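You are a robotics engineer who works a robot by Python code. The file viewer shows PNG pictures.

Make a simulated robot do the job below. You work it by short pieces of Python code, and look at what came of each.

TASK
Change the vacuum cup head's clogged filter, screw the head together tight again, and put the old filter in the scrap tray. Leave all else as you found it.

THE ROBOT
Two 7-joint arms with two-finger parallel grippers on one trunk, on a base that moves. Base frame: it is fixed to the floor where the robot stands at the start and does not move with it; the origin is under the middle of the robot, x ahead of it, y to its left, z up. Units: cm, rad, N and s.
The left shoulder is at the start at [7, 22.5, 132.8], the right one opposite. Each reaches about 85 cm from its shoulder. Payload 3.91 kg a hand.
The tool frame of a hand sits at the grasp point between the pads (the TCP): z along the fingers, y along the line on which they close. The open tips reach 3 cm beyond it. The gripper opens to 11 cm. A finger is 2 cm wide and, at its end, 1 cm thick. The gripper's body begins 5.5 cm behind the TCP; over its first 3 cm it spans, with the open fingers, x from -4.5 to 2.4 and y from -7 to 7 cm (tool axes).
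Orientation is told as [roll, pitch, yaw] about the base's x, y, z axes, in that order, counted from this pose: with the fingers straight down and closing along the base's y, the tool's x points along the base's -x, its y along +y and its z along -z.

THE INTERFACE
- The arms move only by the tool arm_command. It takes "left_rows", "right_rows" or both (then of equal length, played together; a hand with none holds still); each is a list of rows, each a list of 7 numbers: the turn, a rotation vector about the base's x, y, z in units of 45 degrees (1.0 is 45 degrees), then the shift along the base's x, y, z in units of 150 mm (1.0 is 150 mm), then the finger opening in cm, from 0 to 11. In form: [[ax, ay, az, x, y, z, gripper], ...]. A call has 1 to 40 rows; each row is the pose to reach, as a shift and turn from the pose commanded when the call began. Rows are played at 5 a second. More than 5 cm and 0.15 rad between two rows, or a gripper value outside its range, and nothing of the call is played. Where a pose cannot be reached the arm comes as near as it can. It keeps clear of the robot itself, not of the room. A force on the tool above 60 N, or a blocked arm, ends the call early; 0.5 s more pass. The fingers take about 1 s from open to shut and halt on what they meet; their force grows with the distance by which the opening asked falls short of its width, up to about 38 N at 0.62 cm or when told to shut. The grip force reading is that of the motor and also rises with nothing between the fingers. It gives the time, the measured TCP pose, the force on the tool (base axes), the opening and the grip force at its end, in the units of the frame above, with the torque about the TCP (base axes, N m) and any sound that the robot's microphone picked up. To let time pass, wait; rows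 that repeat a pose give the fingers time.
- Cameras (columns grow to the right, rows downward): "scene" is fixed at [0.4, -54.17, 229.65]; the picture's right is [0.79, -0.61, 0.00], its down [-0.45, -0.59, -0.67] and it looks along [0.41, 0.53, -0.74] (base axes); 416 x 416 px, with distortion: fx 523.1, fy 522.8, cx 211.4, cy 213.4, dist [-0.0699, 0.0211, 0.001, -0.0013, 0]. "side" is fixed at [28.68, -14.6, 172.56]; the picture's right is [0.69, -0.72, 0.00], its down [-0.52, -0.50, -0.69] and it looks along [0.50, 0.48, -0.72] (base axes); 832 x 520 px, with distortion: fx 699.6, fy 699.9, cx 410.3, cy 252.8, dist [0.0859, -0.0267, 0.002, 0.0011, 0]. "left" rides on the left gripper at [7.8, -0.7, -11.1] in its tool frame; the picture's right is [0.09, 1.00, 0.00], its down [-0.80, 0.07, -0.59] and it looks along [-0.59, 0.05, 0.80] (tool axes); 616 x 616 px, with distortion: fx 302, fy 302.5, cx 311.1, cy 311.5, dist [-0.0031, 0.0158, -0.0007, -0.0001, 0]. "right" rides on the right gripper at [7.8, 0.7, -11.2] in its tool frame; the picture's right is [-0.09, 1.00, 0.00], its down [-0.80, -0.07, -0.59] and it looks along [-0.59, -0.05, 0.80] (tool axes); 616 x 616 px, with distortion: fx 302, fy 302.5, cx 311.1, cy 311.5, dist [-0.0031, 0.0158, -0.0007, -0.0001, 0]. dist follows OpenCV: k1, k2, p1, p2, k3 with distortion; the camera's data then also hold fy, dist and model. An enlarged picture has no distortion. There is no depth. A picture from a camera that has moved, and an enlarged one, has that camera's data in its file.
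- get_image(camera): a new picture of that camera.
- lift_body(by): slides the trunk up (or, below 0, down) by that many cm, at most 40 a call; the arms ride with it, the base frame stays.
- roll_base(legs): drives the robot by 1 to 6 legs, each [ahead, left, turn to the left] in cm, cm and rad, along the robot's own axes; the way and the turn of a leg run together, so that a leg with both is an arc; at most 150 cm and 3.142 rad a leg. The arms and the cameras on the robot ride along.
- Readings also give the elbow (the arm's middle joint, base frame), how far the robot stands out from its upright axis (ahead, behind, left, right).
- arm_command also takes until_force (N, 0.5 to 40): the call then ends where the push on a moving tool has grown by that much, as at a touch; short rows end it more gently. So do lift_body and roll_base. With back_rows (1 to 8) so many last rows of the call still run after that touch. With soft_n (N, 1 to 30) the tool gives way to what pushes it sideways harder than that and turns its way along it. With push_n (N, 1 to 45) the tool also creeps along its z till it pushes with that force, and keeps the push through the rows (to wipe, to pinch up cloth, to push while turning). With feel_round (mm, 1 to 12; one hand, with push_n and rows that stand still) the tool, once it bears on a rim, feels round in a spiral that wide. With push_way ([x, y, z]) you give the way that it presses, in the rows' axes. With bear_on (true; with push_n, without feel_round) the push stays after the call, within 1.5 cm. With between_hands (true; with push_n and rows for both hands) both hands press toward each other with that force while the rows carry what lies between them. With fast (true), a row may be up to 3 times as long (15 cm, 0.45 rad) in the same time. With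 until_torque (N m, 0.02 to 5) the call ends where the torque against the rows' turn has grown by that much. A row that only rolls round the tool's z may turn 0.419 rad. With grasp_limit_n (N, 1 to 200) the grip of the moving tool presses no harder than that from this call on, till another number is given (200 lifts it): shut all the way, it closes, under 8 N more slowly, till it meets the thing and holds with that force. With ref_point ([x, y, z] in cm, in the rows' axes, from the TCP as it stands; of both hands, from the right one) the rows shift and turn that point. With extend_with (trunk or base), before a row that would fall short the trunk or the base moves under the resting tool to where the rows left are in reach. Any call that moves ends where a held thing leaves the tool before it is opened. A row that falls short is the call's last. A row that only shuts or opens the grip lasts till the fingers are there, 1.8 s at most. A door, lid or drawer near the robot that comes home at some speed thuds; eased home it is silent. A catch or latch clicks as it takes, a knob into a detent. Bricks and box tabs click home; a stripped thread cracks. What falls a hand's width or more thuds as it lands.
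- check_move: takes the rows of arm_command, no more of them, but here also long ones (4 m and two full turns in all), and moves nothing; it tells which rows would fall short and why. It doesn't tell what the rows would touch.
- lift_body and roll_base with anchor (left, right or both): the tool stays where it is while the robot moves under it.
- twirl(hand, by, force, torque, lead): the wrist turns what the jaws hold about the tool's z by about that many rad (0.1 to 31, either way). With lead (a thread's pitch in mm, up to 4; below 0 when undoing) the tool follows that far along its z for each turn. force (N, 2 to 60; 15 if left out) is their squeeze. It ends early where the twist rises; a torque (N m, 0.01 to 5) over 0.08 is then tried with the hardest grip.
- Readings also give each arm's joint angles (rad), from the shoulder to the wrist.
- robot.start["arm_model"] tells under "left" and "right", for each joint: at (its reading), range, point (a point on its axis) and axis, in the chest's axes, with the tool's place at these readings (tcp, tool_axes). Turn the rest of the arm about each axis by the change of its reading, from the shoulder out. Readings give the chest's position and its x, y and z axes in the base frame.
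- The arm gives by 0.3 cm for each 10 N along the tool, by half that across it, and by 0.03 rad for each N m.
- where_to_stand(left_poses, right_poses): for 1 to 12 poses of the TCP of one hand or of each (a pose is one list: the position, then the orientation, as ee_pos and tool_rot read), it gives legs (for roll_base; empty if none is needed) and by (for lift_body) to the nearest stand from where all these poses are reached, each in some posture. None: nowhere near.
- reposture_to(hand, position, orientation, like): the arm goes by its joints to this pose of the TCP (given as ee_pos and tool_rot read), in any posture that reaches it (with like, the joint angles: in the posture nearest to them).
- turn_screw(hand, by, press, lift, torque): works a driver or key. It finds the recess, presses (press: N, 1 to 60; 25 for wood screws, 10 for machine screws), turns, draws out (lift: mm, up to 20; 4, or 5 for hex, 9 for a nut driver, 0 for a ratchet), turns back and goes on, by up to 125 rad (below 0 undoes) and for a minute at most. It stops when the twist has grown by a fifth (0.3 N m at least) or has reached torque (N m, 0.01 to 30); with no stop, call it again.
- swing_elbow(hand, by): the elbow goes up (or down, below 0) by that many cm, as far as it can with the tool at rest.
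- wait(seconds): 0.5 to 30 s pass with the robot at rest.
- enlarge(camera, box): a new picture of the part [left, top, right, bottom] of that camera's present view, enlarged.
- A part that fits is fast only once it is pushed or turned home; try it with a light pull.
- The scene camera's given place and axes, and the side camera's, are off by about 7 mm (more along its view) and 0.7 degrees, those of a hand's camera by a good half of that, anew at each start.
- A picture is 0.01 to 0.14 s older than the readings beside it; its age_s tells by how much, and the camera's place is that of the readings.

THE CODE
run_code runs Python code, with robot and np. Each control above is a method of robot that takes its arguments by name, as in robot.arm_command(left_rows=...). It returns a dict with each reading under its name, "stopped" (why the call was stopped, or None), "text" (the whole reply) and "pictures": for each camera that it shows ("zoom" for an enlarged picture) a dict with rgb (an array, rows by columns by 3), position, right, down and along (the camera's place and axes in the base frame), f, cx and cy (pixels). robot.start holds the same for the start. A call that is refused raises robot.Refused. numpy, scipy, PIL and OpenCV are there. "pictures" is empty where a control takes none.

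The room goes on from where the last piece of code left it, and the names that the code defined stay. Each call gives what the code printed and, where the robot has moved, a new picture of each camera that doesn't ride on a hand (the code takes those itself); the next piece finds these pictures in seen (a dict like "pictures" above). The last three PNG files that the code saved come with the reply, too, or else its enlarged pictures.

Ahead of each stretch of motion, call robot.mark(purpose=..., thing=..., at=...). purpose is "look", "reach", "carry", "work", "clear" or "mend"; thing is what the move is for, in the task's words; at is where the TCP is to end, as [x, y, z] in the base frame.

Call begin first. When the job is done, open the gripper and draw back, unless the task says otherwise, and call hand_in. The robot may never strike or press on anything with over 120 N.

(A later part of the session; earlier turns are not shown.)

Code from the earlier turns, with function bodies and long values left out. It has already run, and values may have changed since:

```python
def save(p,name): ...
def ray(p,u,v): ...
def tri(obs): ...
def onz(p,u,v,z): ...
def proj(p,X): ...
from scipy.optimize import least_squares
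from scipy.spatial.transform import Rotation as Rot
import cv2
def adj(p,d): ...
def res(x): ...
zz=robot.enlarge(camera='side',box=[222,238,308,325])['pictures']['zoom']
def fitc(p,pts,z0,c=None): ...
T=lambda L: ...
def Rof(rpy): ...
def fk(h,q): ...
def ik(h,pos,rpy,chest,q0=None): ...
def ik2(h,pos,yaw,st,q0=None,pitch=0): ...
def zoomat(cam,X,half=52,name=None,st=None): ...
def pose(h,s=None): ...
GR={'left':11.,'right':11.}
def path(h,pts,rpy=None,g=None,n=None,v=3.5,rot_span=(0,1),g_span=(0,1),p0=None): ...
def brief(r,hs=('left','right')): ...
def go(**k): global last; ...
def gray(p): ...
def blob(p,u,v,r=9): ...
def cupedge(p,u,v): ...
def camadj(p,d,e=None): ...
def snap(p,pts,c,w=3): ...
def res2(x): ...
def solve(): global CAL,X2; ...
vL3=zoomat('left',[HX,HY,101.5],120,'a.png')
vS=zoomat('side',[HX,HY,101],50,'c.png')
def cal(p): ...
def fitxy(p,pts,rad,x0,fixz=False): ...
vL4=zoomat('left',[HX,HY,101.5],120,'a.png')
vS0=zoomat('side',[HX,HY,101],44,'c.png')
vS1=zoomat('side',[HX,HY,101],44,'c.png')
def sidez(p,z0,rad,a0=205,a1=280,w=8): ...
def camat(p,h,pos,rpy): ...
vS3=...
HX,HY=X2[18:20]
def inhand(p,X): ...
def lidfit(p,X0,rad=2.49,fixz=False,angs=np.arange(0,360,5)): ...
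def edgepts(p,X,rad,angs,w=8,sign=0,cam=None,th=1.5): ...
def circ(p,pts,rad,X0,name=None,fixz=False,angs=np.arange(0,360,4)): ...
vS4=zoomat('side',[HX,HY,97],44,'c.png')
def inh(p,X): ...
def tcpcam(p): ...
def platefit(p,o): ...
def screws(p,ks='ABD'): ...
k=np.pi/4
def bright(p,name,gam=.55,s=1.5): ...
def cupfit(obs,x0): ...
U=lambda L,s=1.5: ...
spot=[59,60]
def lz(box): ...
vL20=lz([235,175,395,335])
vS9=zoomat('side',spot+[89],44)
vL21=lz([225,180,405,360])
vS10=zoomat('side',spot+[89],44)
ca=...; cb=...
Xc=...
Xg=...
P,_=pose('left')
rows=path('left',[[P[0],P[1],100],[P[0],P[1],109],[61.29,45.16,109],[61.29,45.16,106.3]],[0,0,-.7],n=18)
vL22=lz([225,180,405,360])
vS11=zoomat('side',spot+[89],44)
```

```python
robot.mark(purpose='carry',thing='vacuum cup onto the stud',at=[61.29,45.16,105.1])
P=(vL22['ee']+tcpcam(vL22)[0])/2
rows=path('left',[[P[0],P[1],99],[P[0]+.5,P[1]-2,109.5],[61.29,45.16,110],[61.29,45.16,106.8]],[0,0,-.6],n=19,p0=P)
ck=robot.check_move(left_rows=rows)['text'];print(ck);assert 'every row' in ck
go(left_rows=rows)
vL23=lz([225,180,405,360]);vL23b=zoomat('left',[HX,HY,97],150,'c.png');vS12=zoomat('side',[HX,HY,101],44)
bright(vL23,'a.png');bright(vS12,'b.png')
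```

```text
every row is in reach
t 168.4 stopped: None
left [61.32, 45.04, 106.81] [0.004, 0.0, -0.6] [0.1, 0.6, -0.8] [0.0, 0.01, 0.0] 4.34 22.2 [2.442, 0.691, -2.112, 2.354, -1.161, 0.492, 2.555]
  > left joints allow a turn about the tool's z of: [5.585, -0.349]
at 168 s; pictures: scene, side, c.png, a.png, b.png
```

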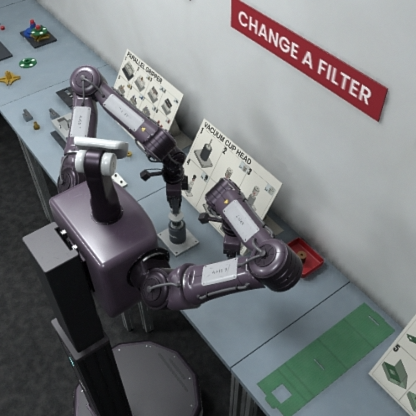

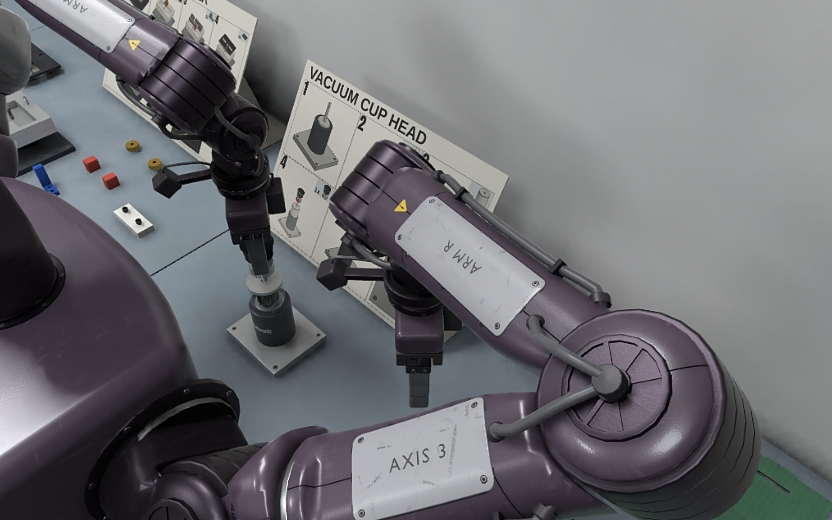

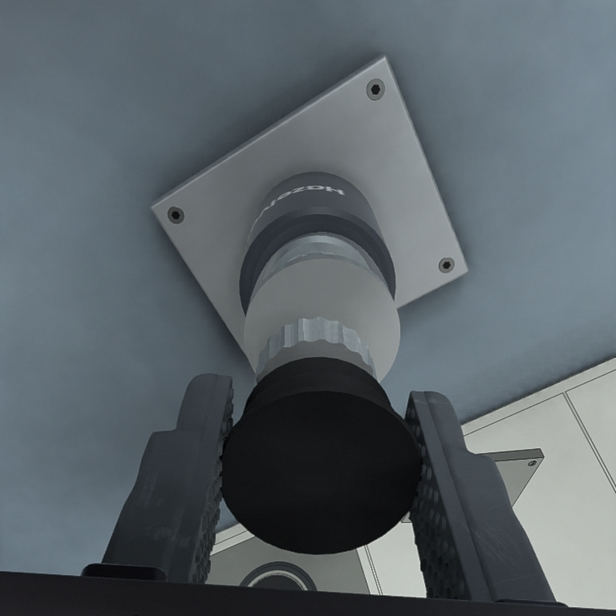

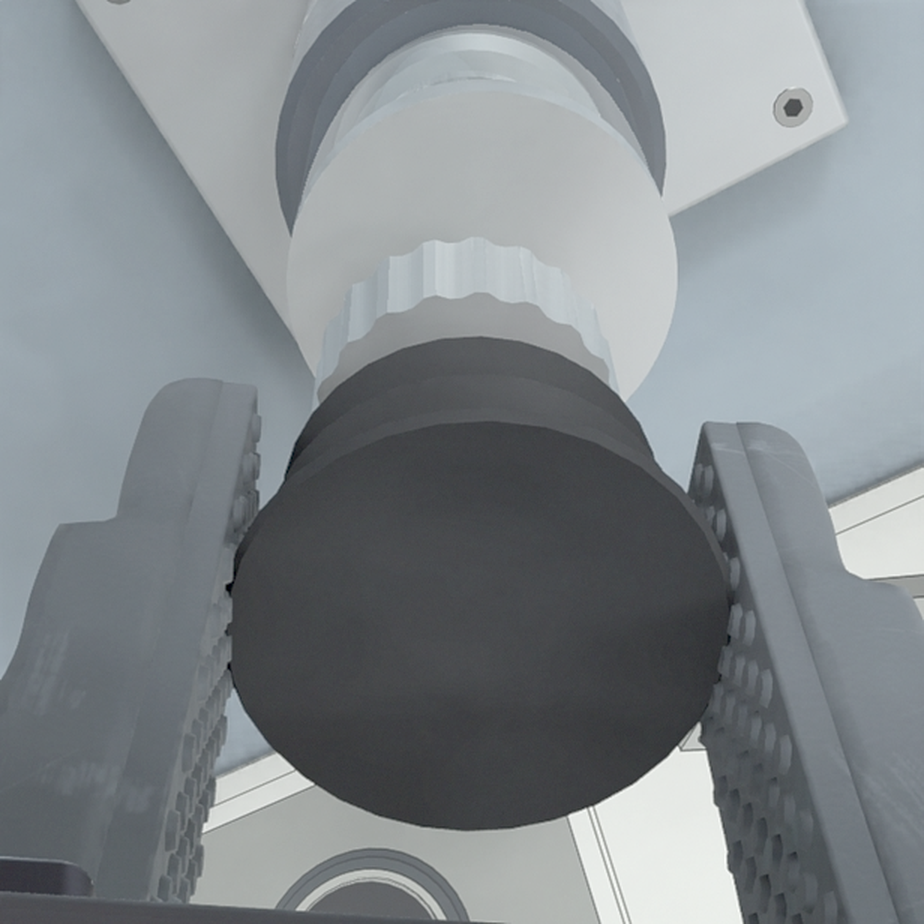

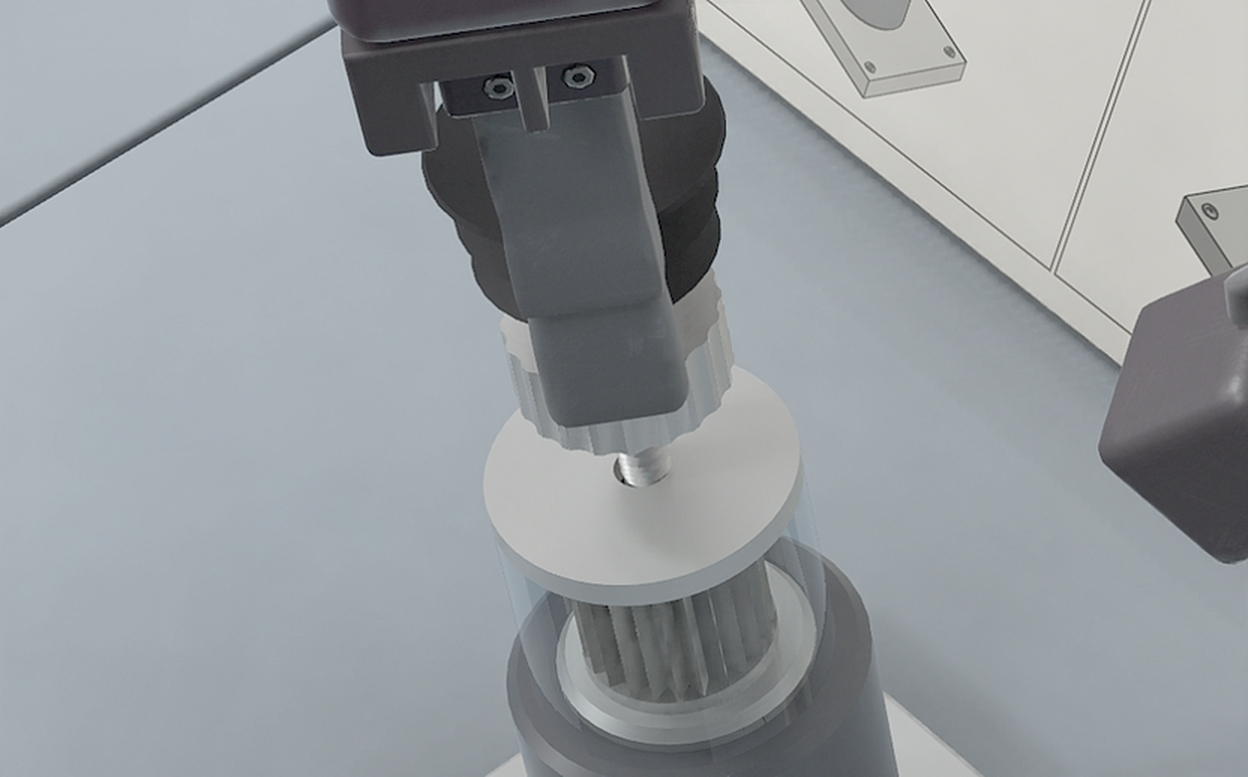

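```python
pc,_=platefit(vL23b,{'A':blob(vL23b,375.5,89.5,6),'B':blob(vL23b,176,215.5,6),'D':blob(vL23b,446.5,265,6)});print('plate',pc,_)
print('stud side',onz(cal(vS3),413,222.5,99.98),onz(cal(vS4),401.5,168.5,99.98))
AX=np.array([61.283,45.163,87.08])
v=dict(vL23);v['position']=vL23['position']+(AX-pc)
sn=lambda p,L,c:snap(p,U(L),np.array(c)/1.5,2)
cb,ca=cupfit([(v,{'rim':sn(v,[(260,728),(350,804),(470,829),(600,799),(690,728),(690,512),(590,441),(490,421),(370,445),(270,520)],(480,620)),'b2':sn(v,[(315,411),(390,354),(480,337),(570,360),(635,420)],(475,500)),'nb':U([(349,288),(390,256),(432,241),(474,237),(522,247),(563,269),(590,303)])}),
 (vS12,{'rim':sn(vS12,[(422,163),(724,125),(714,88)],(572,145)),'b2':sn(vS12,[(472,265),(490,300),(520,319),(720,235),(706,273),(680,298)],(595,240)),'nb':U([(521,410),(540,434),(570,451),(610,456),(655,449),(695,429),(721,405),(733,377)])})],[61.3,45.1,101.3,0,0])
print('need',AX[:2]-cb[:2])
# same fit on the cup when it was still screwed on, as a check of the method
v=dict(vL3)
_=cupfit([(v,{'rim':snap(v,[(191,405),(200,447),(220,474),(475.5,410),(465,447),(440,478)],(333,400)),'b2':snap(v,[(328,245),(270,260),(390,262),(235,296),(425,298)],(330,340)),'nb':[(330,184),(290,192),(370,194)]}),
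 (vS,{'b2':snap(vS,[(365,275),(400,283),(445,272),(478,240)],(415,225)),'nb':[(400,349),(430,352),(465,338),(490,308)]})],[61.3,45.1,99,0,0])
```

```text
plate [61.337 45.04  87.127] 0.1
stud side [61.296 45.141 99.98 ] [61.323 45.173 99.98 ]
nut bottom [ 61.15   44.992 101.312] axis [0.019 0.004 1.   ] tilt 1.1 rms 0.023
 in hand: bottom [ 0.069 -0.237  5.549] rim [-0.013 -0.14   0.341] axis [ 0.016 -0.019  1.   ]
need [0.133 0.171]
nut bottom [61.231 45.09  99.016] axis [-0.004  0.004  1.   ] tilt 0.3 rms 0.012
 in hand: bottom [ 0.015 -0.095  3.648] rim [ 0.03  -0.114 -1.562] axis [-0.003  0.004  1.   ]
at 168 s; pictures: none, as the robot has not moved
```

```python
dz=[.2,.5,.8,1.05,1.25,1.45,1.6,1.75,1.9,2.05,2.2,2.35]
go(left_rows=[[0,-.007/k,0,.085/15,.16/15,-z/15,0] for z in dz],until_force=4)
vL24=lz([225,180,405,360]);vS13=zoomat('side',[HX,HY,101],44)
bright(vL24,'a.png');bright(vS13,'b.png')
```

```text
t 171.2 stopped: stopped in row 12 (left hand): the force on the tool changed by as much as was asked; the commanded pose now lies on the row's line, as far along as the tool got
left [61.36, 45.22, 104.94] [0.012, -0.004, -0.601] [-0.3, 1.1, -1.1] [0.03, -0.07, 0.02] 4.34 22.5 [2.393, 0.686, -2.135, 2.361, -1.145, 0.419, 2.557]
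  > left joints allow a turn about the tool's z of: [5.585, -0.349]
  > stopped in row 12 (left hand): the force on the tool changed by as much as was asked; the commanded pose now lies on the row's line, as far along as the tool got
at 171 s; pictures: scene, side, a.png, b.png
```

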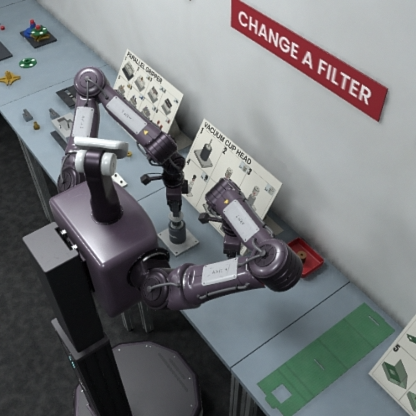

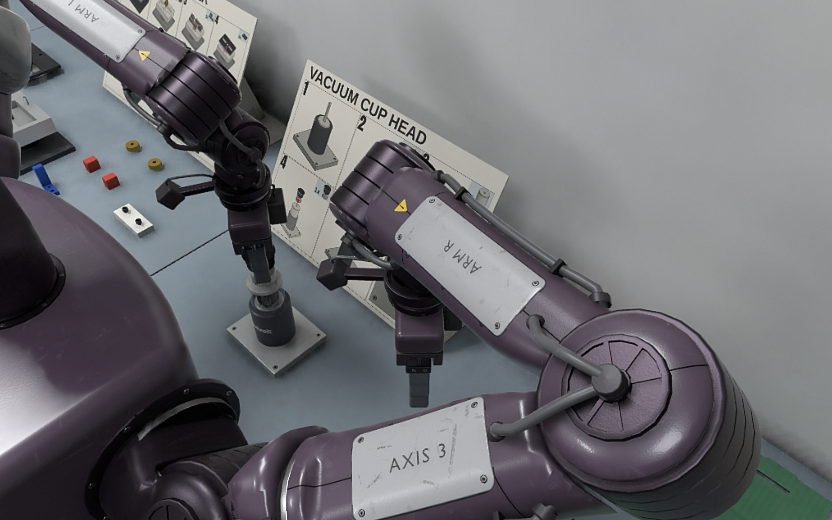

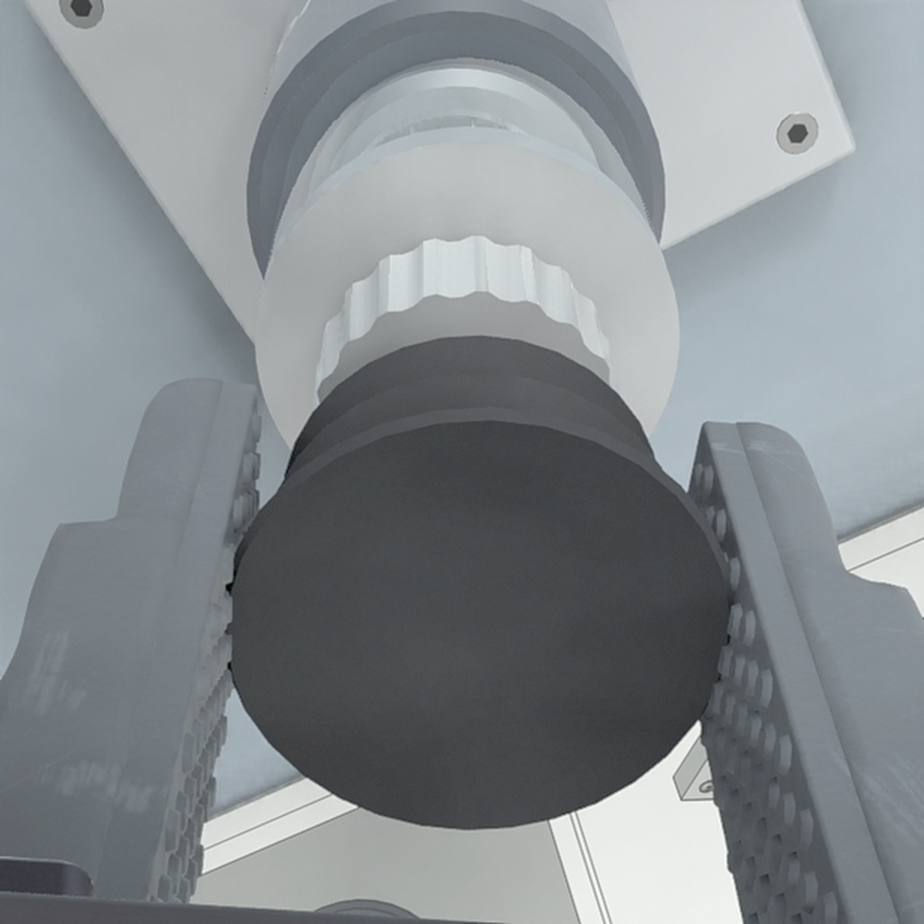

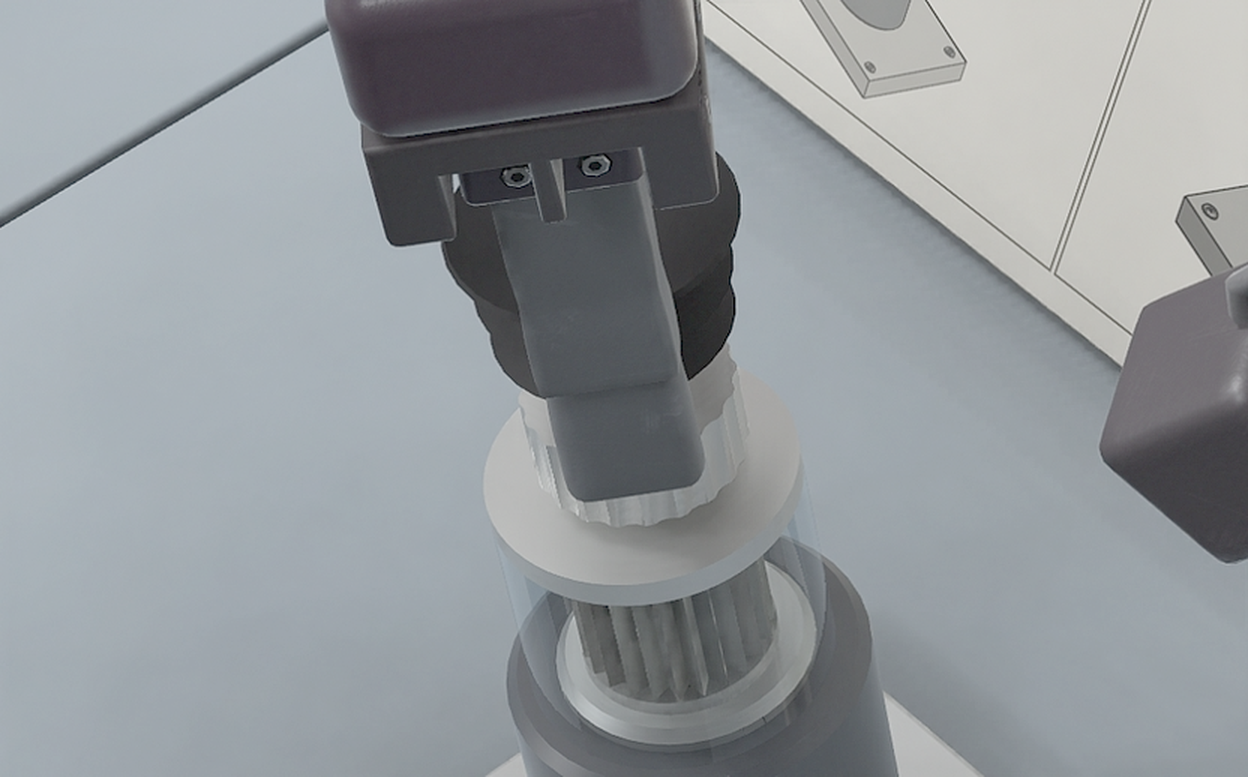

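```python
def cupz(p,z0):
    q=cal(p);out=[]
    e=edgepts(p,[61.283,45.163,z0],1.88,np.radians(np.arange(200,290,3)),w=8,cam=q,th=6)
    zs_=[least_squares(lambda x:[np.linalg.norm(onz(q,u,v,x[0])[:2]-[61.283,45.163])-1.88],[z0]).x[0] for u,v in e]
    return round(float(np.median(zs_)),3),round(float(np.std(zs_)),3),len(zs_)
print('tight ref',cupz(vS,101.9),cupz(vS0,101.9))
print(tcpcam(vL24))
robot.mark(purpose='work',thing='vacuum cup: screw it on tight',at=[61.3,45.17,104.5])
P,R=pose('left');zt=R[:,2];fx=np.cross(zt,[0,0,-1])*.85
Rf=Rot.from_rotvec(fx);ths=[0,.15,.4]+list(np.arange(.75,3.3,.35))+[3.4,3.5]
rows=[]
for th in ths:
    rv=(Rot.from_rotvec([0,0,-th])*Rf).as_rotvec()
    if rv[2]>1: rv=rv*(1-2*np.pi/np.linalg.norm(rv))
    rows.append([float(a) for a in rv/k]+[-.02/15,0,0,0])
try: go(left_rows=rows,push_n=4,until_torque=.3)
except robot.Refused as e: print('refused',e)
vL25=lz([225,180,405,360]);vS14=zoomat('side',[HX,HY,101],44)
bright(vL25,'a.png');bright(vS14,'b.png')
```

```text
tight ref (101.903, 0.005, 30) (101.899, 0.045, 29)
(array([ 61.418,  45.146, 104.936]), array([ 0.012, -0.005, -0.602]))
t 172.2 stopped: stopped in row 3 (left hand): the torque grew by the amount asked; the commanded pose is now the measured one
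left [61.36, 45.22, 104.93] [0.009, -0.002, -0.629] [-2.9, 0.0, -0.7] [0.01, -0.04, -0.02] 4.34 21.9 [2.382, 0.689, -2.128, 2.356, -1.152, 0.419, 2.524]
  > left joints allow a turn about the tool's z of: [5.585, -0.524]
  > stopped in row 3 (left hand): the torque grew by the amount asked; the commanded pose is now the measured one
at 172 s; pictures: scene, side, a.png, b.png
```

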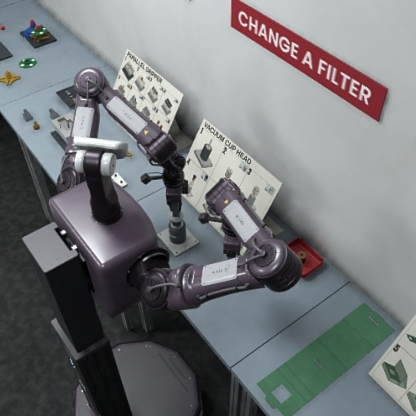

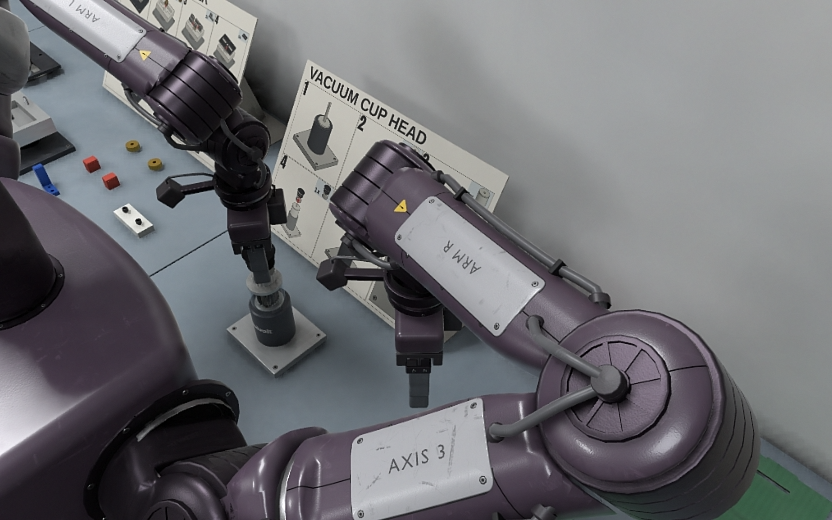

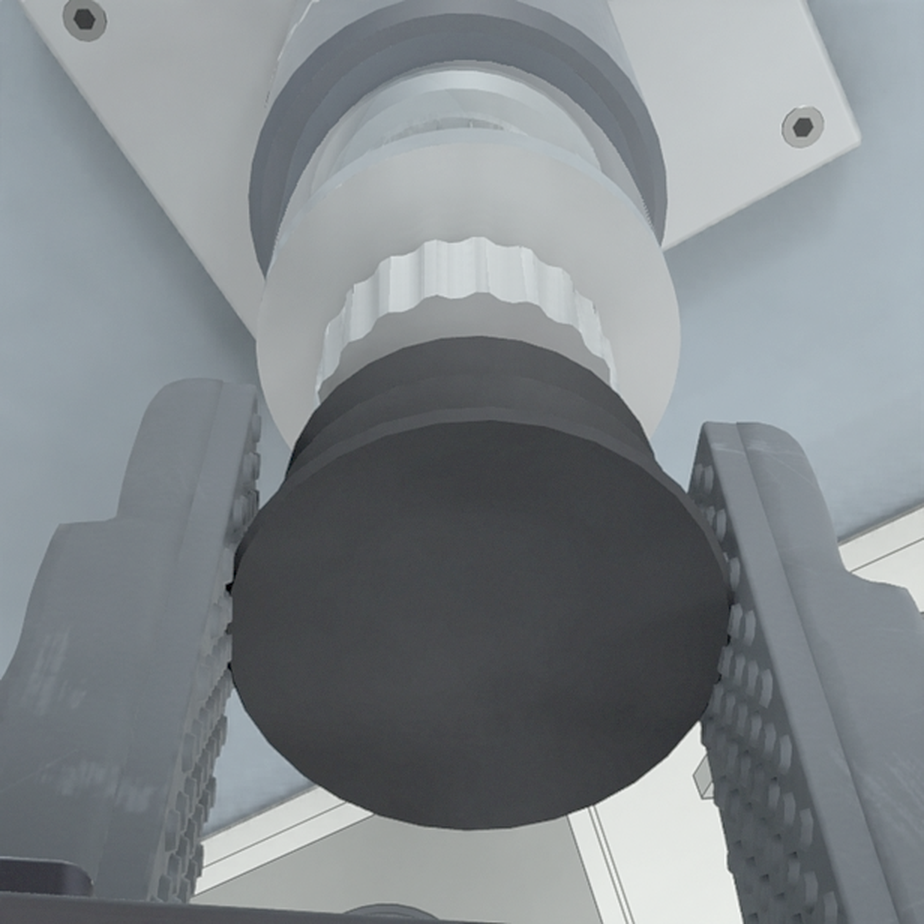

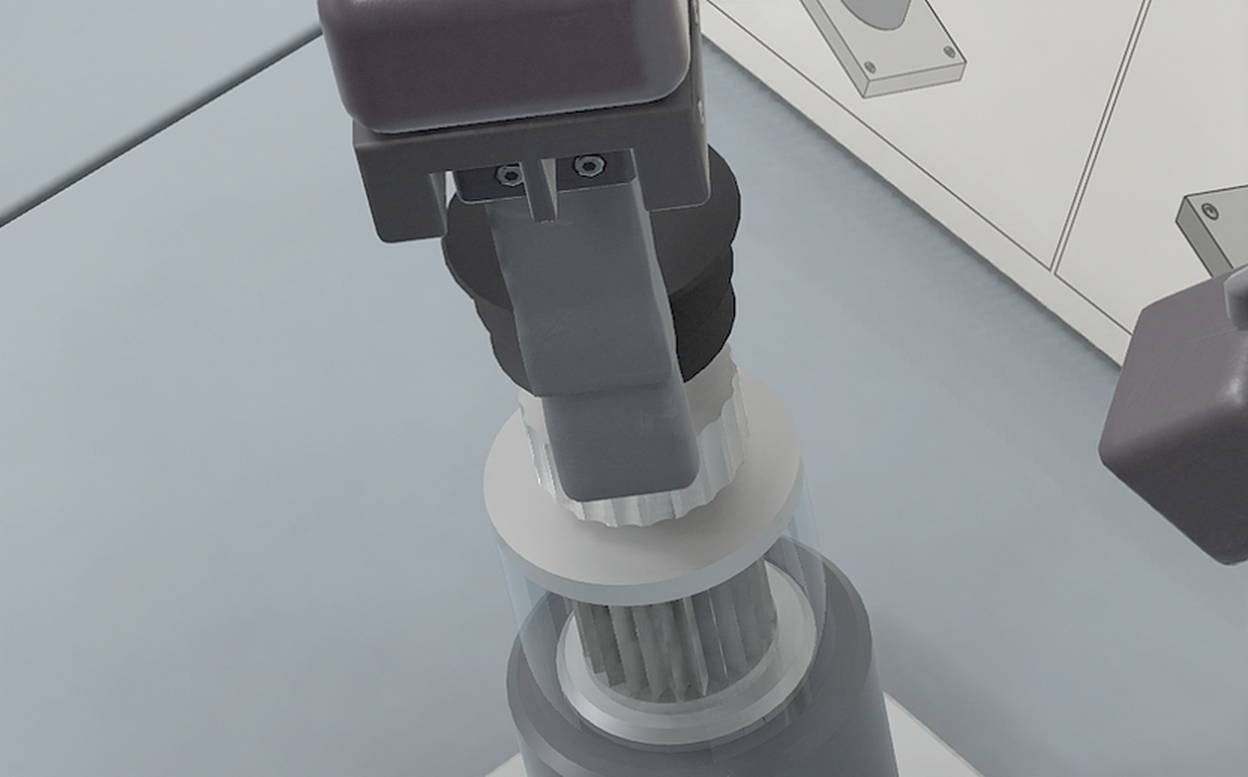

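```python
def shift(a,b,box):
    l,t,r_,bt=box;A_=gray(a)[t:bt,l:r_].astype(np.float32);B_=gray(b)[t:bt,l:r_].astype(np.float32)
    W=np.eye(2,3,dtype=np.float32);cc,W=cv2.findTransformECC(A_,B_,W,cv2.MOTION_TRANSLATION);return round(cc,3),W[:,2]
print('knurl shift in hand px',shift(vL24,vL25,(260,150,370,205)))
pc,_=platefit(vL25,{'B':blob(vL25,56.5,12.5,8),'D':blob(vL25,535,84.5,8)});print(pc,_)
v=dict(vL25);v['position']=vL25['position']+(AX-pc)
cb,ca=cupfit([(v,{'rim':sn(v,[(260,728),(350,804),(470,829),(600,799),(690,728),(690,512),(590,441),(490,421),(370,445),(270,520)],(480,620)),'b2':sn(v,[(315,411),(390,354),(480,337),(570,360),(635,420)],(475,500)),'nb':U([(349,288),(390,256),(432,241),(476,237),(523,247),(564,269),(591,303)])}),
 (vS14,{'rim':sn(vS14,[(443,245),(740,200),(728,165)],(590,225)),'b2':sn(vS14,[(492,342),(506,373),(530,391),(735,305),(722,347),(690,377)],(612,315)),'nb':U([(541,487),(575,517),(610,526),(645,525),(683,515),(714,500),(736,475),(746,450)])})],[61.3,45.1,99.4,0,0])
```

```text
knurl shift in hand px (0.992, array([0.833, 0.649], dtype=float32))
[61.311 45.113 87.12 ] 0.4
nut bottom [61.235 45.167 99.413] axis [0.016 0.    1.   ] tilt 0.9 rms 0.022
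 in hand: bottom [ 0.08  -0.222  5.526] rim [-0.002 -0.127  0.318] axis [ 0.016 -0.018  1.   ]
at 172 s; pictures: none, as the robot has not moved
```

```python
last=robot.twirl(hand='left',by=6.28,force=15,lead=1.25);brief(last,['left'])
vL26=lz([225,180,405,360]);vS15=zoomat('side',[HX,HY,101],44)
bright(vL26,'a.png');bright(vS15,'b.png')
```

```text
t 186.3 stopped: None
left [61.25, 45.33, 104.74] [-0.015, 0.003, 2.515] [0.4, -0.6, 0.6] [-0.02, 0.03, 0.0] 6.67 0.0 [2.175, 0.756, -1.904, 2.346, -1.344, 0.356, -0.641]
  > fingers rolled: 6.283
  > strokes: 3
at 186 s; pictures: scene, side, a.png, b.png
```

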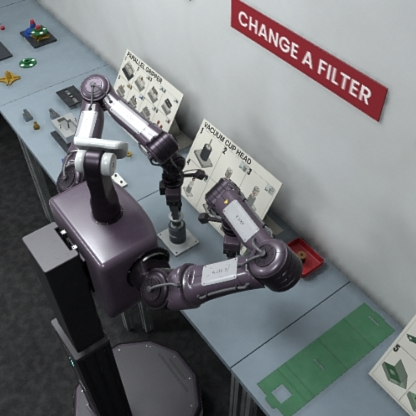

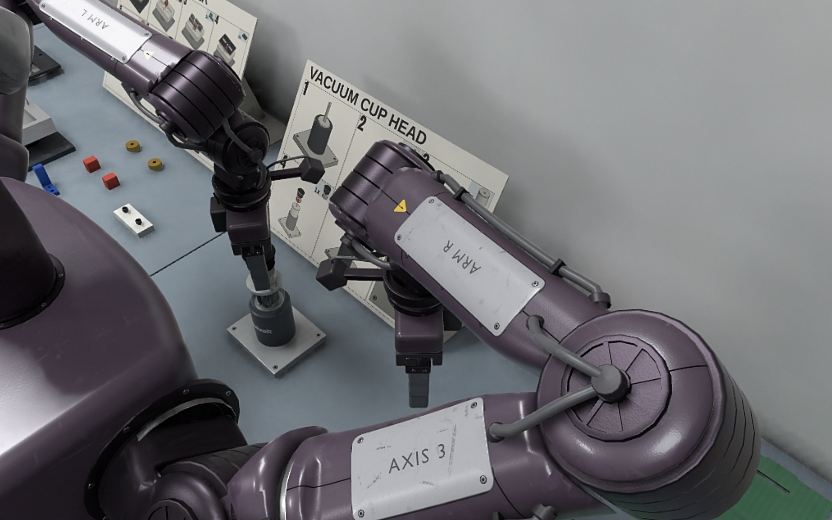

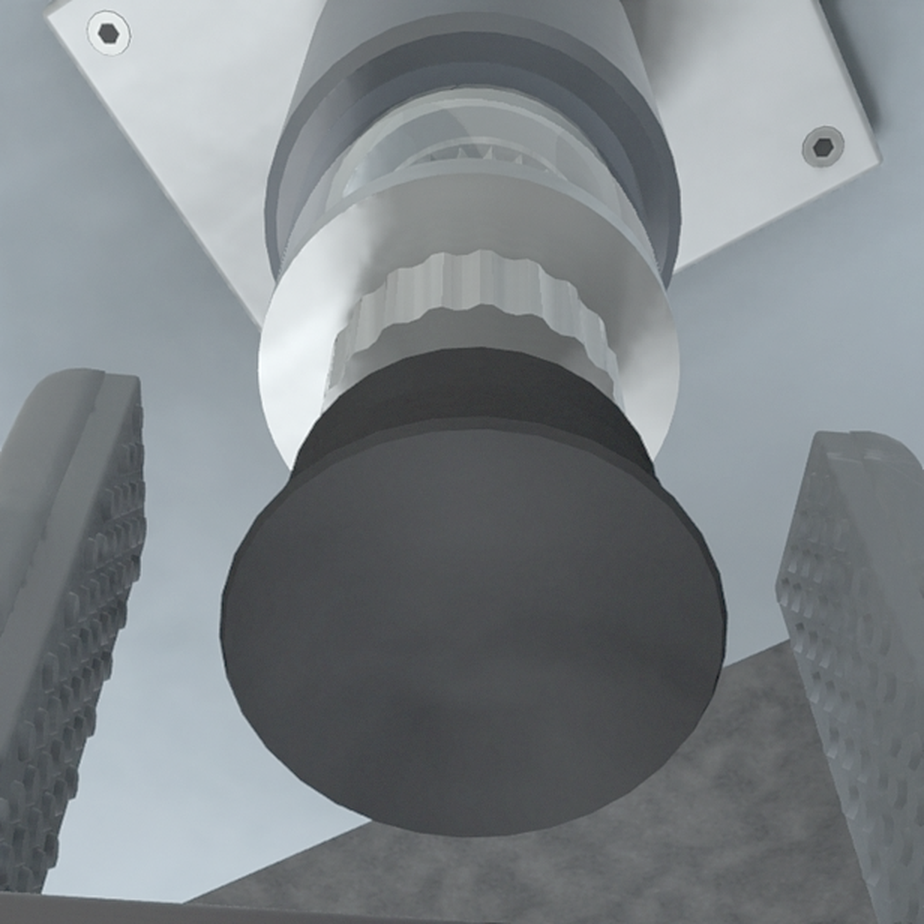

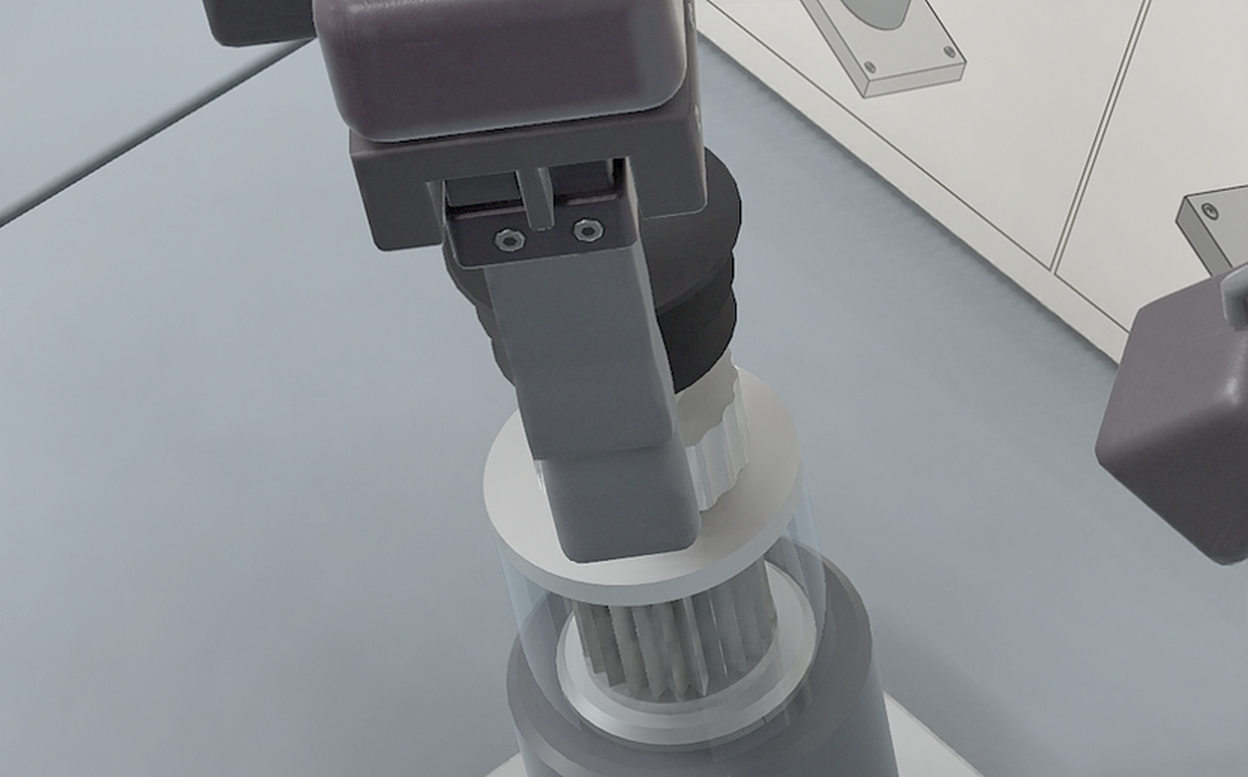

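```python
def cupz(p,z0,angs=np.arange(292,332,2),w=6):
    q=cal(p)
    e=edgepts(p,[61.283,45.163,z0],1.88,np.radians(angs),w=w,cam=q,th=6)
    zs_=[least_squares(lambda x:[np.linalg.norm(onz(q,u,v,x[0])[:2]-[61.283,45.163])-1.88],[z0]).x[0] for u,v in e]
    return round(float(np.median(zs_)),3),round(float(np.std(zs_)),3),len(zs_)
a_=np.arange(272,296,1.5)
print(proj(cal(vS15),[[61.283+1.88*np.cos(t),45.163+1.88*np.sin(t),102.25] for t in np.radians([272,296])])*1.5)
print('tight',cupz(vS0,101.9,a_),'1 turn undone',cupz(vS1,102.0,a_),'start',cupz(vS14,102.37,a_),'now',cupz(vS15,102.25,a_))
```

```text
[[693.132 384.319]
 [724.471 351.911]]
tight (101.891, 0.006, 16) 1 turn undone (102.016, 0.007, 16) start (102.395, 0.005, 16) now (102.274, 0.006, 16)
at 186 s; pictures: none, as the robot has not moved
```

```python
last=robot.twirl(hand='left',by=24,force=15,lead=1.25,torque=.8);brief(last,['left'])
vL27=lz([225,180,405,360]);vS16=zoomat('side',[HX,HY,101],44)
bright(vL27,'a.png');bright(vS16,'b.png')
print(cupz(vS16,101.9,a_))
```

```text
t 255.1 stopped: it turns too hard, or the strokes slip, at about 0.72 N m
left [61.21, 45.32, 104.59] [-0.006, 0.005, 2.814] [-0.2, 0.4, 0.2] [0.01, -0.02, -0.02] 6.63 0.0 [1.991, 0.791, -1.721, 2.334, -1.48, 0.304, -0.363]
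  > fingers rolled: 19.391
  > strokes: 11
  > stopped: it turns too hard, or the strokes slip, at about 0.72 N m
numpy/_core/fromnumeric.py:3860: RuntimeWarning: Mean of empty slice.
  return _methods._mean(a, axis=axis, dtype=dtype,
numpy/_core/_methods.py:144: RuntimeWarning: invalid value encountered in scalar divide
  ret = ret.dtype.type(ret / rcount)
numpy/_core/_methods.py:222: RuntimeWarning: Degrees of freedom <= 0 for slice
  ret = _var(a, axis=axis, dtype=dtype, out=out, ddof=ddof,
numpy/_core/_methods.py:180: RuntimeWarning: invalid value encountered in divide
  arrmean = um.true_divide(arrmean, div, out=arrmean,
numpy/_core/_methods.py:214: RuntimeWarning: invalid value encountered in scalar divide
  ret = ret.dtype.type(ret / rcount)
(nan, nan, 0)
at 255 s; pictures: scene, side, a.png, b.png
```

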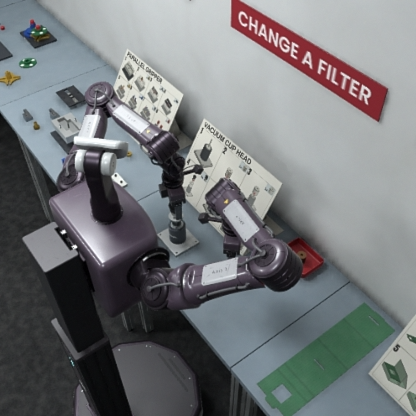

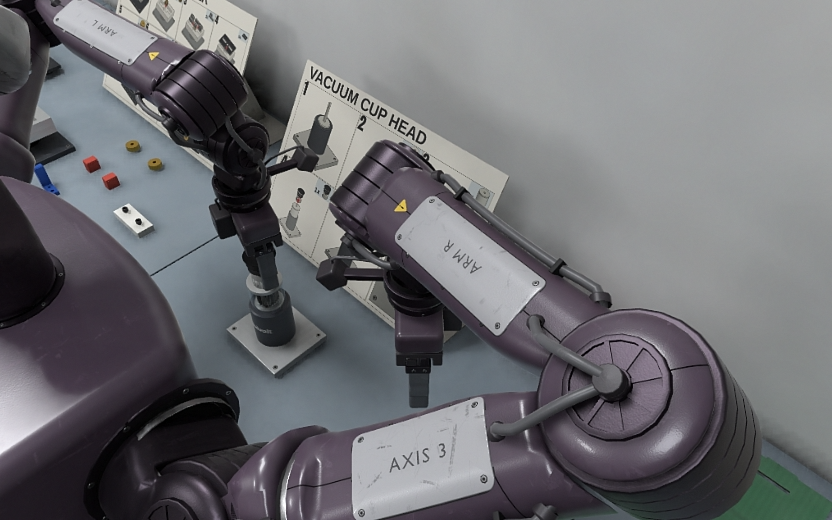

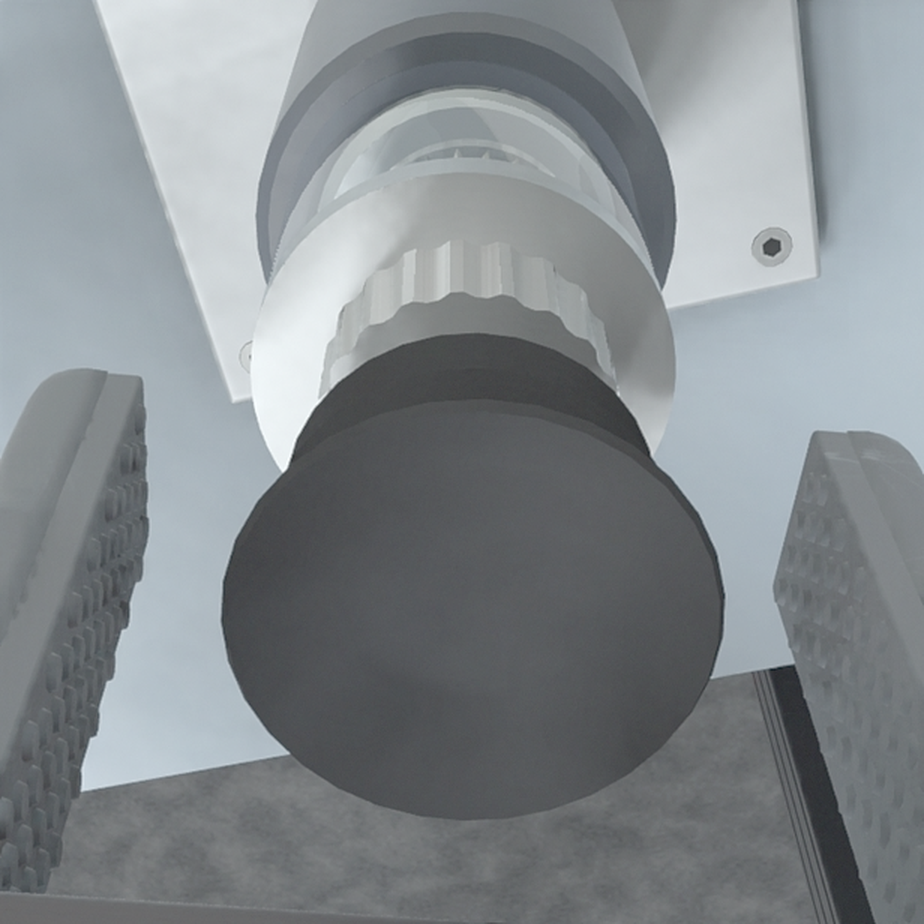

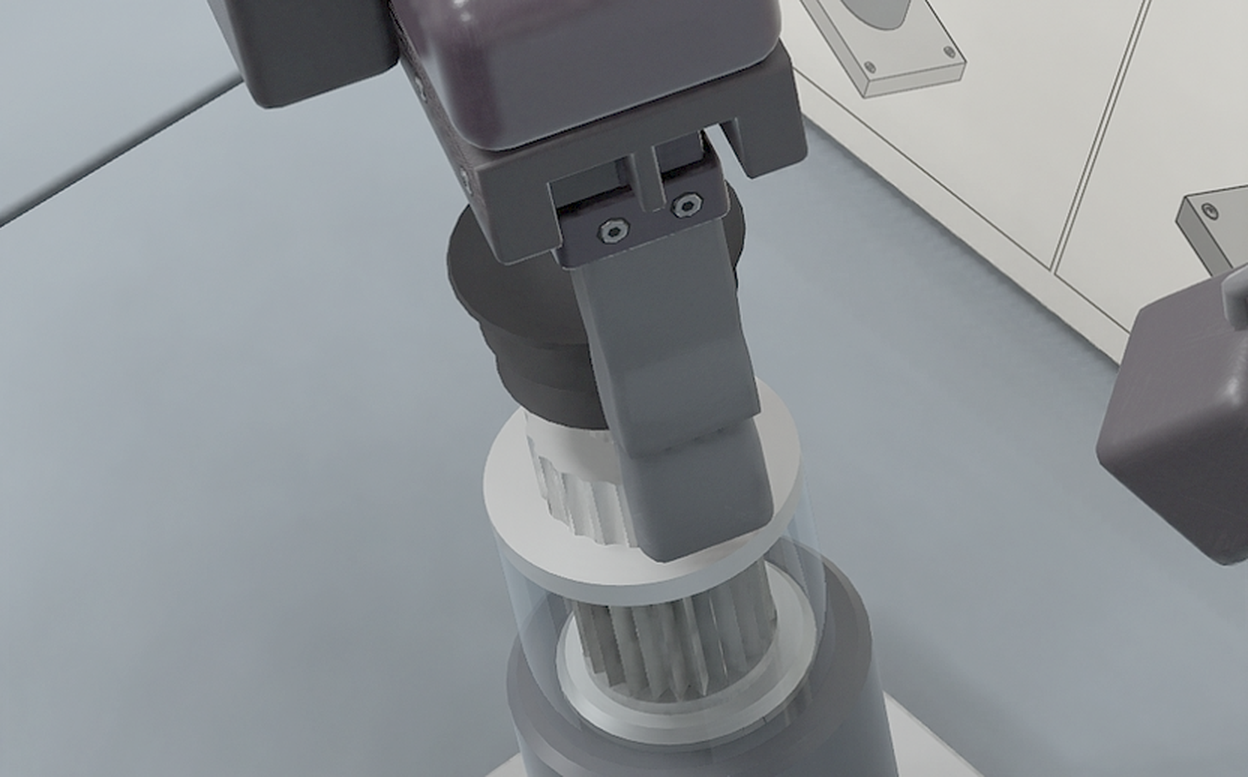

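```python
zz['cam']='side'
a2=np.arange(165,228,2)
print('original',cupz(zz,101.9,a2),'now',cupz(vS16,101.9,a2),'one turn undone',cupz(vS1,102.02,np.arange(190,228,2)),'now same arc',cupz(vS16,101.9,np.arange(190,228,2)),'orig same arc',cupz(zz,101.9,np.arange(190,228,2)))
```

```text
original (101.895, 0.012, 32) now (101.896, 0.007, 32) one turn undone (102.026, 0.006, 19) now same arc (101.897, 0.004, 19) orig same arc (101.899, 0.006, 19)
at 255 s; pictures: none, as the robot has not moved
```

```python
GR['left']=6.6;P,_=pose('left')
rows=path('left',[[P[0],P[1],108.5],[P[0],P[1],113],[60,62,116]],None,g=9,n=11)
ck=robot.check_move(left_rows=rows)['text'];print(ck);assert 'every row' in ck
robot.mark(purpose='clear',thing='vacuum cup head',at=[60,62,116])
go(left_rows=rows)
vS17=zoomat('side',[HX,HY,98],60,'a.png');print(cupz(vS17,101.9,np.arange(170,290,3)),cupz(zz,101.9,np.arange(170,290,3)))
zoomat('scene',[89,12,88],35,'b.png')
```

```text
left hand would fall short: row 9, 10, 11 (row 9: joint 1, 5 at its end (1 is at the shoulder); short by 2.4 cm and 0.0 rad; another posture of the arm reaches the last pose; with extend_with the robot looks for a place from which the rows are in reach)
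Traceback (most recent call last):
  File "code61", line 4, in <module>
    ck=robot.check_move(left_rows=rows)['text'];print(ck);assert 'every row' in ck
                                                                 ^^^^^^^^^^^^^^^^^
AssertionError
at 255 s; pictures: scene, side
```

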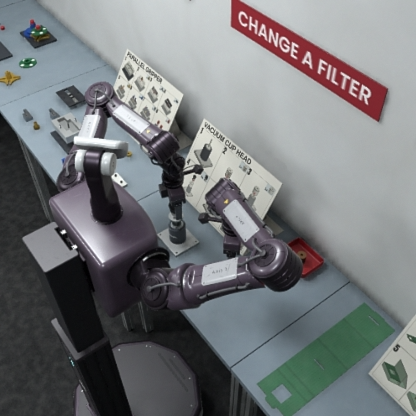

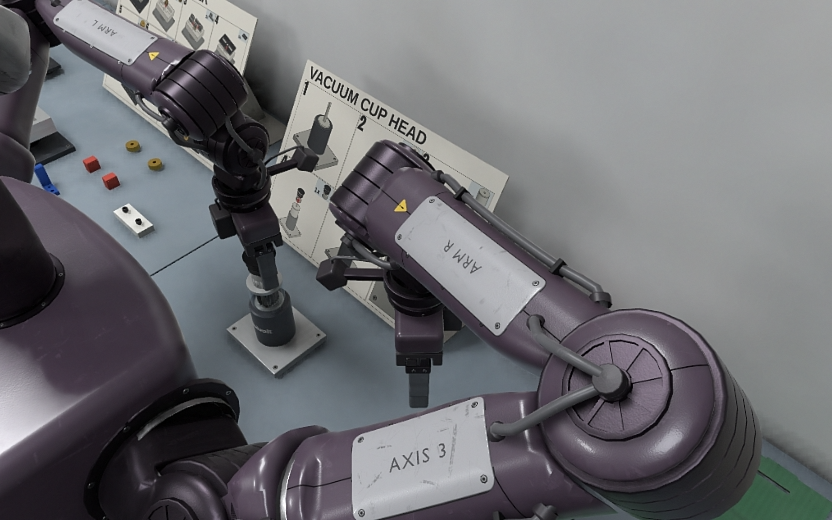

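```python
for goal in ([P[0],P[1],119],[P[0],P[1]-2,118],[P[0],P[1],116]):
    rows=path('left',[[P[0],P[1],110],[P[0],P[1],113],goal],None,g=9,n=8)
    ck=robot.check_move(left_rows=rows)['text'];print(goal,ck)
    if 'every row' in ck:break
assert 'every row' in ck
robot.mark(purpose='clear',thing='vacuum cup head',at=[float(a) for a in goal])
go(left_rows=rows)
vS17=zoomat('side',[HX,HY,98],60,'a.png');print(cupz(vS17,101.9,np.arange(170,290,3)),cupz(zz,101.9,np.arange(170,290,3)))
_=zoomat('scene',[89,12,88],35,'b.png')
```

```text
[np.float64(61.21), np.float64(45.32), 119] every row is in reach
t 257.1 stopped: None
left [61.29, 45.27, 119.0] [-0.003, 0.008, 2.816] [-0.3, 0.0, -0.2] [-0.03, -0.02, 0.0] 9.02 0.1 [2.716, 0.686, -2.021, 2.217, -1.33, 0.864, -0.459]
  > left joints allow a turn about the tool's z of: [2.618, -3.491]
(101.901, 0.008, 40) (101.898, 0.006, 40)
at 257 s; pictures: scene, side, a.png, b.png
```

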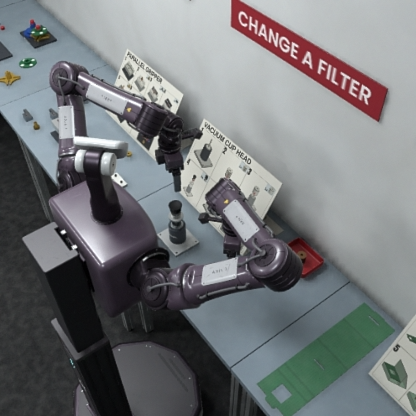

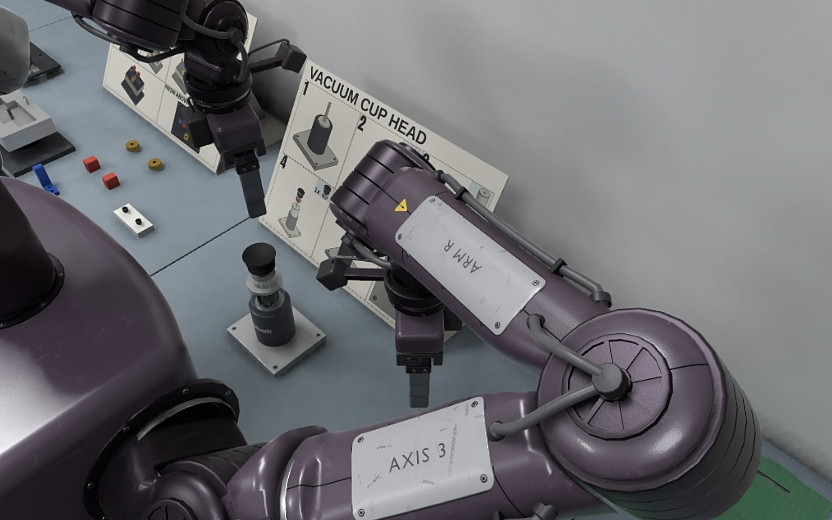

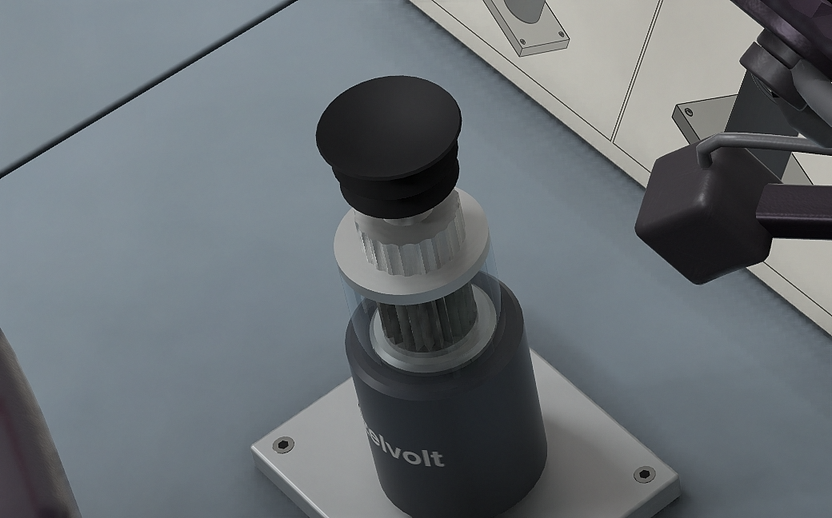

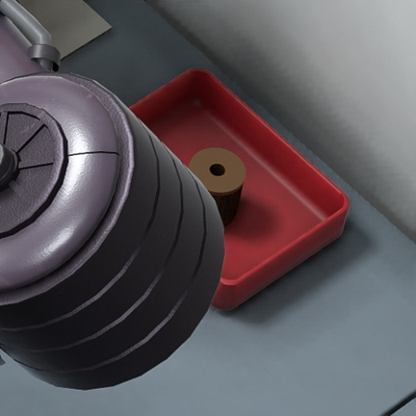

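Request:
hand_in()

```text
Handed in.
```

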